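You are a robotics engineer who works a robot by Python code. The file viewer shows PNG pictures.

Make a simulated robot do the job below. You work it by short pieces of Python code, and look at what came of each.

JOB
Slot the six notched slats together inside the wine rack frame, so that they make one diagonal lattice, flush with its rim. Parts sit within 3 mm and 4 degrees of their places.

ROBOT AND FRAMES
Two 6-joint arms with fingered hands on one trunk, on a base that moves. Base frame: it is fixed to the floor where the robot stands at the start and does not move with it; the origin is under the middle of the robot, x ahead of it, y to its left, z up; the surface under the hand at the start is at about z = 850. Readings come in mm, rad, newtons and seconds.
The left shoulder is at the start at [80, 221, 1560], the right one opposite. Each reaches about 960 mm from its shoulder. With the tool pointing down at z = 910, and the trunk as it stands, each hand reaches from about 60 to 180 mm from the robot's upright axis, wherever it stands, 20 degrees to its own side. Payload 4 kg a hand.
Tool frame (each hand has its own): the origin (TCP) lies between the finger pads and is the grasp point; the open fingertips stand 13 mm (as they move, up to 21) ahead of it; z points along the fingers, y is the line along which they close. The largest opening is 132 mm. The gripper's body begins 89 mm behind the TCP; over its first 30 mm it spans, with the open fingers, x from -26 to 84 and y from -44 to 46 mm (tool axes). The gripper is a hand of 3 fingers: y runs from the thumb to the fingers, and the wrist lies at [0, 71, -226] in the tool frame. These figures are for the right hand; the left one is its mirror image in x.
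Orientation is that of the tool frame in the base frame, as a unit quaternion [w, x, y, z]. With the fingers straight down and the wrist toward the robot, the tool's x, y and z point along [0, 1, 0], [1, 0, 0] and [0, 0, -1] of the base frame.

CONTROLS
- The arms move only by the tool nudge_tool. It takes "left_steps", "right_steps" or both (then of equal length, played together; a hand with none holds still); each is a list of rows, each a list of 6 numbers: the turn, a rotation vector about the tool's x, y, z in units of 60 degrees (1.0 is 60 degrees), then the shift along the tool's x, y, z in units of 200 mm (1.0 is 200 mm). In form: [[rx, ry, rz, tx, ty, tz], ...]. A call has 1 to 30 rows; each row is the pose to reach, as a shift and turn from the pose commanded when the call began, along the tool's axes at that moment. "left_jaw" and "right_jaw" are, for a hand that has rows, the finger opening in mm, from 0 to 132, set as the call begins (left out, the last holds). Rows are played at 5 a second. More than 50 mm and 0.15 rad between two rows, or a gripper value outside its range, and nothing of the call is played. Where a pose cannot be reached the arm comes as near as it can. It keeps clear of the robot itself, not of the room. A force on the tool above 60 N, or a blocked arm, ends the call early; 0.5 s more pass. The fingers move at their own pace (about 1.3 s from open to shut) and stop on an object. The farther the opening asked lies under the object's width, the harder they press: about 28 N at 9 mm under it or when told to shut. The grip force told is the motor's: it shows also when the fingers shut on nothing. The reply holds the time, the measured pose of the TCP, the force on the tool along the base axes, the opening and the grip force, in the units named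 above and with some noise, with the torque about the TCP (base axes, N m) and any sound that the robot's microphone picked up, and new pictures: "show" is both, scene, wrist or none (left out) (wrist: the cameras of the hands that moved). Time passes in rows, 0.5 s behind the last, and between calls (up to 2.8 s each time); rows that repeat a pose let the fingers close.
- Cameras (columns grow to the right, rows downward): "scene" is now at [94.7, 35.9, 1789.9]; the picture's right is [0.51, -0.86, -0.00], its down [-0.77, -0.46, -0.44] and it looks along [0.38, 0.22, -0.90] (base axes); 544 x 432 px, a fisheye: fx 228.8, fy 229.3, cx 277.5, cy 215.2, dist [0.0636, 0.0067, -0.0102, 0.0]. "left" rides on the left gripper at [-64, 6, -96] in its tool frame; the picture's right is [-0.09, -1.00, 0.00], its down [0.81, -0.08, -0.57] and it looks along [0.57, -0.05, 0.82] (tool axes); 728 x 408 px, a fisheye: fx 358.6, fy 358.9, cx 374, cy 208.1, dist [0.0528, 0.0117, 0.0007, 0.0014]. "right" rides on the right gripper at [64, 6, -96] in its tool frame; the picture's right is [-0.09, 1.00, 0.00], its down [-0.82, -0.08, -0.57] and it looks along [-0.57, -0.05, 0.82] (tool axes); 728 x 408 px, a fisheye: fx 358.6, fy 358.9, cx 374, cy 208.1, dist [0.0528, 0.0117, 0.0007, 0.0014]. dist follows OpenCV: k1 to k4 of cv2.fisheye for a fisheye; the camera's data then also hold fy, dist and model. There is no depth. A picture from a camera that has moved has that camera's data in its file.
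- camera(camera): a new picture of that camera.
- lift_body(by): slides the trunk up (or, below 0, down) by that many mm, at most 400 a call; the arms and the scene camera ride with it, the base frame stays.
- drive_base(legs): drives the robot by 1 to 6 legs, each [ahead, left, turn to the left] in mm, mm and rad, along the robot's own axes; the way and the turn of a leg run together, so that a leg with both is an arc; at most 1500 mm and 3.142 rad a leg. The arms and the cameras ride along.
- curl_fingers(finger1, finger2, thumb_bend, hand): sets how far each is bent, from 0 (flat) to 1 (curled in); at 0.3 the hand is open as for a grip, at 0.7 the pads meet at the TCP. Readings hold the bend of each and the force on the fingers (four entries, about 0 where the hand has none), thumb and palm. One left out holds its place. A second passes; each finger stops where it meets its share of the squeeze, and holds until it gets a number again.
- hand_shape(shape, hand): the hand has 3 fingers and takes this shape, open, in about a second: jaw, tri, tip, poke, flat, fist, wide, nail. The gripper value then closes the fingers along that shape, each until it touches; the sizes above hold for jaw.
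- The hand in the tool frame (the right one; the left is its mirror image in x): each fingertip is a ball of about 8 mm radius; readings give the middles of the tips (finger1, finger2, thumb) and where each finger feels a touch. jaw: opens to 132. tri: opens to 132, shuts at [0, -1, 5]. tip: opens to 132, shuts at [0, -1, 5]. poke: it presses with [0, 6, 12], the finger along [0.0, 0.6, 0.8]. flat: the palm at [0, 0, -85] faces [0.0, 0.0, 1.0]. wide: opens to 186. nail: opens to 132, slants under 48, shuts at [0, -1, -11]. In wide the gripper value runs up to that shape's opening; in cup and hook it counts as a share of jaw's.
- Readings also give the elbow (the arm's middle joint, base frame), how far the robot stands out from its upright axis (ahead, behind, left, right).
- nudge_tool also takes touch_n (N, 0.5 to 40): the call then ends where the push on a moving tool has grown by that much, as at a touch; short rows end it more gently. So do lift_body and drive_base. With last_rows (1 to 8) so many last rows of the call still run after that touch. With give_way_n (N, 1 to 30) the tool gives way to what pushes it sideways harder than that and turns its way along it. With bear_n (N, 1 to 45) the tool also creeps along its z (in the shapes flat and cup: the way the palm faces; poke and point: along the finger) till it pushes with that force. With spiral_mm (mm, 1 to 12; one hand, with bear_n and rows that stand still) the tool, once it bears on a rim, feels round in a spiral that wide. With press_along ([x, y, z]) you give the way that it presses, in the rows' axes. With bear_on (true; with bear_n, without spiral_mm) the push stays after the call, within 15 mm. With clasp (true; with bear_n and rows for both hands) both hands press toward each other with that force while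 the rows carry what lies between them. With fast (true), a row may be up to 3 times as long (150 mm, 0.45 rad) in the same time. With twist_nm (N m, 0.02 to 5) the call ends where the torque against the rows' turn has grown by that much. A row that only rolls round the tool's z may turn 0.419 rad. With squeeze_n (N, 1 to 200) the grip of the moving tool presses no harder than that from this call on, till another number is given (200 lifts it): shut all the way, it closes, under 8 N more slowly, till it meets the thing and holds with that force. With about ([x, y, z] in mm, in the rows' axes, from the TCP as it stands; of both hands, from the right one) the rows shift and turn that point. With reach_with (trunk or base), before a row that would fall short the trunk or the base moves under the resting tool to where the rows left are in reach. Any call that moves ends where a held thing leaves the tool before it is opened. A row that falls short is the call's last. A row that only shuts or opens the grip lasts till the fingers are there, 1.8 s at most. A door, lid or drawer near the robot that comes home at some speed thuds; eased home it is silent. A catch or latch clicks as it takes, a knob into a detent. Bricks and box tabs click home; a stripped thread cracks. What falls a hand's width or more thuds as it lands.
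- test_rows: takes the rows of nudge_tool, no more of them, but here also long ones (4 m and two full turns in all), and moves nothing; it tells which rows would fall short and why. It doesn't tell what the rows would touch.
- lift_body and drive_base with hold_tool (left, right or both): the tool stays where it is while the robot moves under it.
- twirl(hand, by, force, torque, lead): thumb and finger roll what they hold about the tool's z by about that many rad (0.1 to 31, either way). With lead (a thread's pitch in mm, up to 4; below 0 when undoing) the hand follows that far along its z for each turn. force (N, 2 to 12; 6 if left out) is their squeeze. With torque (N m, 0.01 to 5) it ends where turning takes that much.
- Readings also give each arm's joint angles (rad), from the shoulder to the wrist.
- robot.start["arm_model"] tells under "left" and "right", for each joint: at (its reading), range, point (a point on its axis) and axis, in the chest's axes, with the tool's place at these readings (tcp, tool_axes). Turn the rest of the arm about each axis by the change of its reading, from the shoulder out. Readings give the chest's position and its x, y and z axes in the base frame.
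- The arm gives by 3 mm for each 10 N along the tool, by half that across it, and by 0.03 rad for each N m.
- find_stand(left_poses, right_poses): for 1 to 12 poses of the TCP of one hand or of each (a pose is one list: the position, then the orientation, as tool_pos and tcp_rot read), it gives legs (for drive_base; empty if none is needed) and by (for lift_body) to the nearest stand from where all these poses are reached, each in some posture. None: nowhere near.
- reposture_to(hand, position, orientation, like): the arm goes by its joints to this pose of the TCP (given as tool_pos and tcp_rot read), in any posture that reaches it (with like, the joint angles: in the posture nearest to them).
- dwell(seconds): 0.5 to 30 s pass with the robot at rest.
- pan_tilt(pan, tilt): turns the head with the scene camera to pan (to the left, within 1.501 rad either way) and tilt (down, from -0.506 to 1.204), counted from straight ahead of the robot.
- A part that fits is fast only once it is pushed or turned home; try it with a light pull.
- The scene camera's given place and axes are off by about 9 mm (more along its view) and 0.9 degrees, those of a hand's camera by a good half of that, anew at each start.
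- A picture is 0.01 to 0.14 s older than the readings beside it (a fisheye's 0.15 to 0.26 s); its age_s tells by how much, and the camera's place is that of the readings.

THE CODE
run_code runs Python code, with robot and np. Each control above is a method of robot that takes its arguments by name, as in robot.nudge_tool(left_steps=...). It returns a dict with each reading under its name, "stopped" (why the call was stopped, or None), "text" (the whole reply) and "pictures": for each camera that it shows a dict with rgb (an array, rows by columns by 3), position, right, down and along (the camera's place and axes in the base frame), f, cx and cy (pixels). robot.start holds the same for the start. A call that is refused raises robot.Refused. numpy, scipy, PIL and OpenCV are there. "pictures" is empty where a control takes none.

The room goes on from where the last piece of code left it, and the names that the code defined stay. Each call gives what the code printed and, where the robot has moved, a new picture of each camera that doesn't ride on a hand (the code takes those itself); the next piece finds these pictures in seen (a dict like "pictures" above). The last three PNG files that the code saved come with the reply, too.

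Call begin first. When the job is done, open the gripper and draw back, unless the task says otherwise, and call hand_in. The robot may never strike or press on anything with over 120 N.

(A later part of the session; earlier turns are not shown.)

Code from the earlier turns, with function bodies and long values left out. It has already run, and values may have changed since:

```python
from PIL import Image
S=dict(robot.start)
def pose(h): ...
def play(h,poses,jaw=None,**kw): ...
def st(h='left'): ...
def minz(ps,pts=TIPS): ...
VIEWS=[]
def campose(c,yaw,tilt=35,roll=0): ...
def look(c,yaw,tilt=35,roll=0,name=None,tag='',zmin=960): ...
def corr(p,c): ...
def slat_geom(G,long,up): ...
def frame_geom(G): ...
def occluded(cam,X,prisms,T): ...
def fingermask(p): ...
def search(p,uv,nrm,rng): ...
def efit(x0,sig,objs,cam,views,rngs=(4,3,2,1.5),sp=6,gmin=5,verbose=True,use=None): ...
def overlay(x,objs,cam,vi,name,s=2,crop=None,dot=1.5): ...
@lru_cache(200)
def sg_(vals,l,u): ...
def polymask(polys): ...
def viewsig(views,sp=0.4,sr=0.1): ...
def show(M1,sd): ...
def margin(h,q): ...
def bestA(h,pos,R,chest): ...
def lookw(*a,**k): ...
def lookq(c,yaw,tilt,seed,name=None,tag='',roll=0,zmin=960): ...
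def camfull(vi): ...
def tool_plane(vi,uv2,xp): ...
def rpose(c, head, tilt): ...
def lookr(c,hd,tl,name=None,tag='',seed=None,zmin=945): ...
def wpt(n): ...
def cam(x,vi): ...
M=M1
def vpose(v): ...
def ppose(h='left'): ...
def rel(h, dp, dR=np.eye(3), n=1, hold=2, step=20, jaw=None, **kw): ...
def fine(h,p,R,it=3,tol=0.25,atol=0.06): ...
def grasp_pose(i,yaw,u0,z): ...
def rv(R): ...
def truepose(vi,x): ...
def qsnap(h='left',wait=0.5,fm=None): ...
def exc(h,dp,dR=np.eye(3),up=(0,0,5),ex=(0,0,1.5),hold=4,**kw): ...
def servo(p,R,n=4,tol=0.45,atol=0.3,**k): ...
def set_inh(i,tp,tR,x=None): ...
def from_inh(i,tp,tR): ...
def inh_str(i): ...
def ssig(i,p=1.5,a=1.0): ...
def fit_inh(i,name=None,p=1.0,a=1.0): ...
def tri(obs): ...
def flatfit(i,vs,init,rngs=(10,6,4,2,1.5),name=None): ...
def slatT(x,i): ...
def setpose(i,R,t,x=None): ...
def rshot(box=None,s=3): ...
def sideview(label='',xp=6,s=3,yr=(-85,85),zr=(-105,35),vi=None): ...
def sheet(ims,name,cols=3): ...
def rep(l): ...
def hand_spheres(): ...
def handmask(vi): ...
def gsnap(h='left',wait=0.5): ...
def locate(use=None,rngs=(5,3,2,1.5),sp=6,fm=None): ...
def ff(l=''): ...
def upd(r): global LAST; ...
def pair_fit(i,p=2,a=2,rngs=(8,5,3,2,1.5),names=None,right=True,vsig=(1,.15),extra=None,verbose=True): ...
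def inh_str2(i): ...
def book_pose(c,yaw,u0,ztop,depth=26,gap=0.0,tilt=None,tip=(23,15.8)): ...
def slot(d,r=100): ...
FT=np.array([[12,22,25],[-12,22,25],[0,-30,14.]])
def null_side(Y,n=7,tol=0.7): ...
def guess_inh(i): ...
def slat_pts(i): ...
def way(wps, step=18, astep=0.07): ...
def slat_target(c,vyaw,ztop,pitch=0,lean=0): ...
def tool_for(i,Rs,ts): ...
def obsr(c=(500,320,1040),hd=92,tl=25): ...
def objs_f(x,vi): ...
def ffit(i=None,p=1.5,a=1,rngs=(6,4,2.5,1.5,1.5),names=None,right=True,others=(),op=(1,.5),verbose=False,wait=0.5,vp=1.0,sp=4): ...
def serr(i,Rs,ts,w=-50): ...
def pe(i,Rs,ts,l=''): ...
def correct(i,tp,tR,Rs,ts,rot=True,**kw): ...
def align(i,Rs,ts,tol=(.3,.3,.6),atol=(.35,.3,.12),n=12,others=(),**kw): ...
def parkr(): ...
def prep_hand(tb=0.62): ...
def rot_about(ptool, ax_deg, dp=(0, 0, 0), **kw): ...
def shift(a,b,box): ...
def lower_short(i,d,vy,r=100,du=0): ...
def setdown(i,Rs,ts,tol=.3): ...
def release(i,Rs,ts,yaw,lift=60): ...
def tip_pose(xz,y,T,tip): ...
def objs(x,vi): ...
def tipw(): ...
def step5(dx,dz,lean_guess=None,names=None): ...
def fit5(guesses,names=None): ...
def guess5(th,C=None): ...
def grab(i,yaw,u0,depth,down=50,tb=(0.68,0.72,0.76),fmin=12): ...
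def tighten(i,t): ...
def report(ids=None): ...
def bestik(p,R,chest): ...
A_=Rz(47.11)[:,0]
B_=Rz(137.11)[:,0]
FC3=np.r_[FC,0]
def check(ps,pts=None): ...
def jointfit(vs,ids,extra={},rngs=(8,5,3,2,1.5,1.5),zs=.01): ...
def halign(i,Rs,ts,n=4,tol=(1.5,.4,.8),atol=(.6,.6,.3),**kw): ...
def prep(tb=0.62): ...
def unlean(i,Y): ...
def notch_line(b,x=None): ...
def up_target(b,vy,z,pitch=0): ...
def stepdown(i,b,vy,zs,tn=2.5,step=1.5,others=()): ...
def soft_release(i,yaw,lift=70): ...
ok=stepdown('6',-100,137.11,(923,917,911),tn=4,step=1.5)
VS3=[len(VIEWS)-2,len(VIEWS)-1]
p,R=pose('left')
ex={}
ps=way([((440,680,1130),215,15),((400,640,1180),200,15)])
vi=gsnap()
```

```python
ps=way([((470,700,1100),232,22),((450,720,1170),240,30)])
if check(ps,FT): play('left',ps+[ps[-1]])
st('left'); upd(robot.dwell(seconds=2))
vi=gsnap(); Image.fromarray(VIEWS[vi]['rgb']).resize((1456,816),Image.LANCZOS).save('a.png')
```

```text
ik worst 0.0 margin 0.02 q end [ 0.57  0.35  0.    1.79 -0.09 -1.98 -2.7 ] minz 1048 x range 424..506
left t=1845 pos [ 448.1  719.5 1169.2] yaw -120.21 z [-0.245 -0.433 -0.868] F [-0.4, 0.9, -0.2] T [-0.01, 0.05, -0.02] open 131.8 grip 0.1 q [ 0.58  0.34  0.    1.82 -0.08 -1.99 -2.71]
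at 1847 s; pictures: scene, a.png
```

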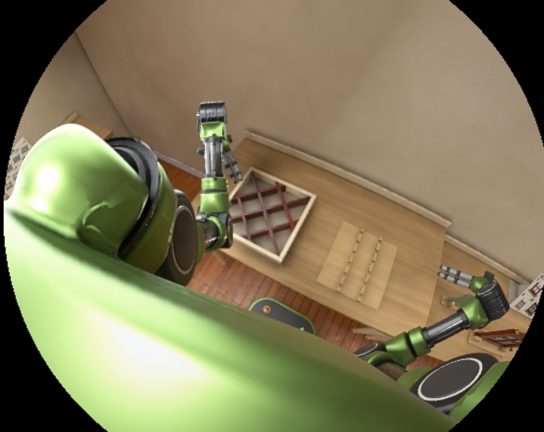

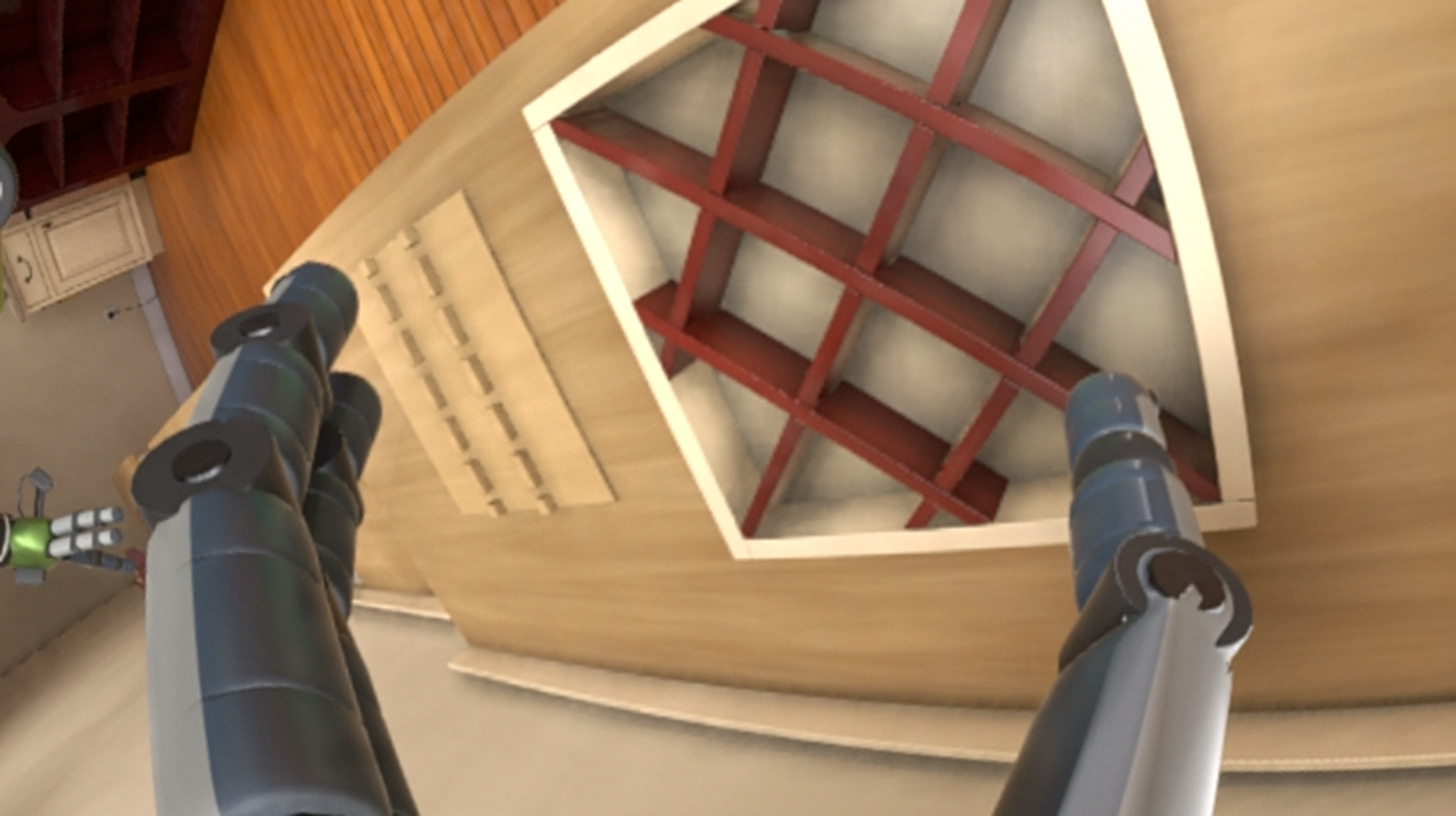

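Request:
hand_in()

```text
Handed in.
```

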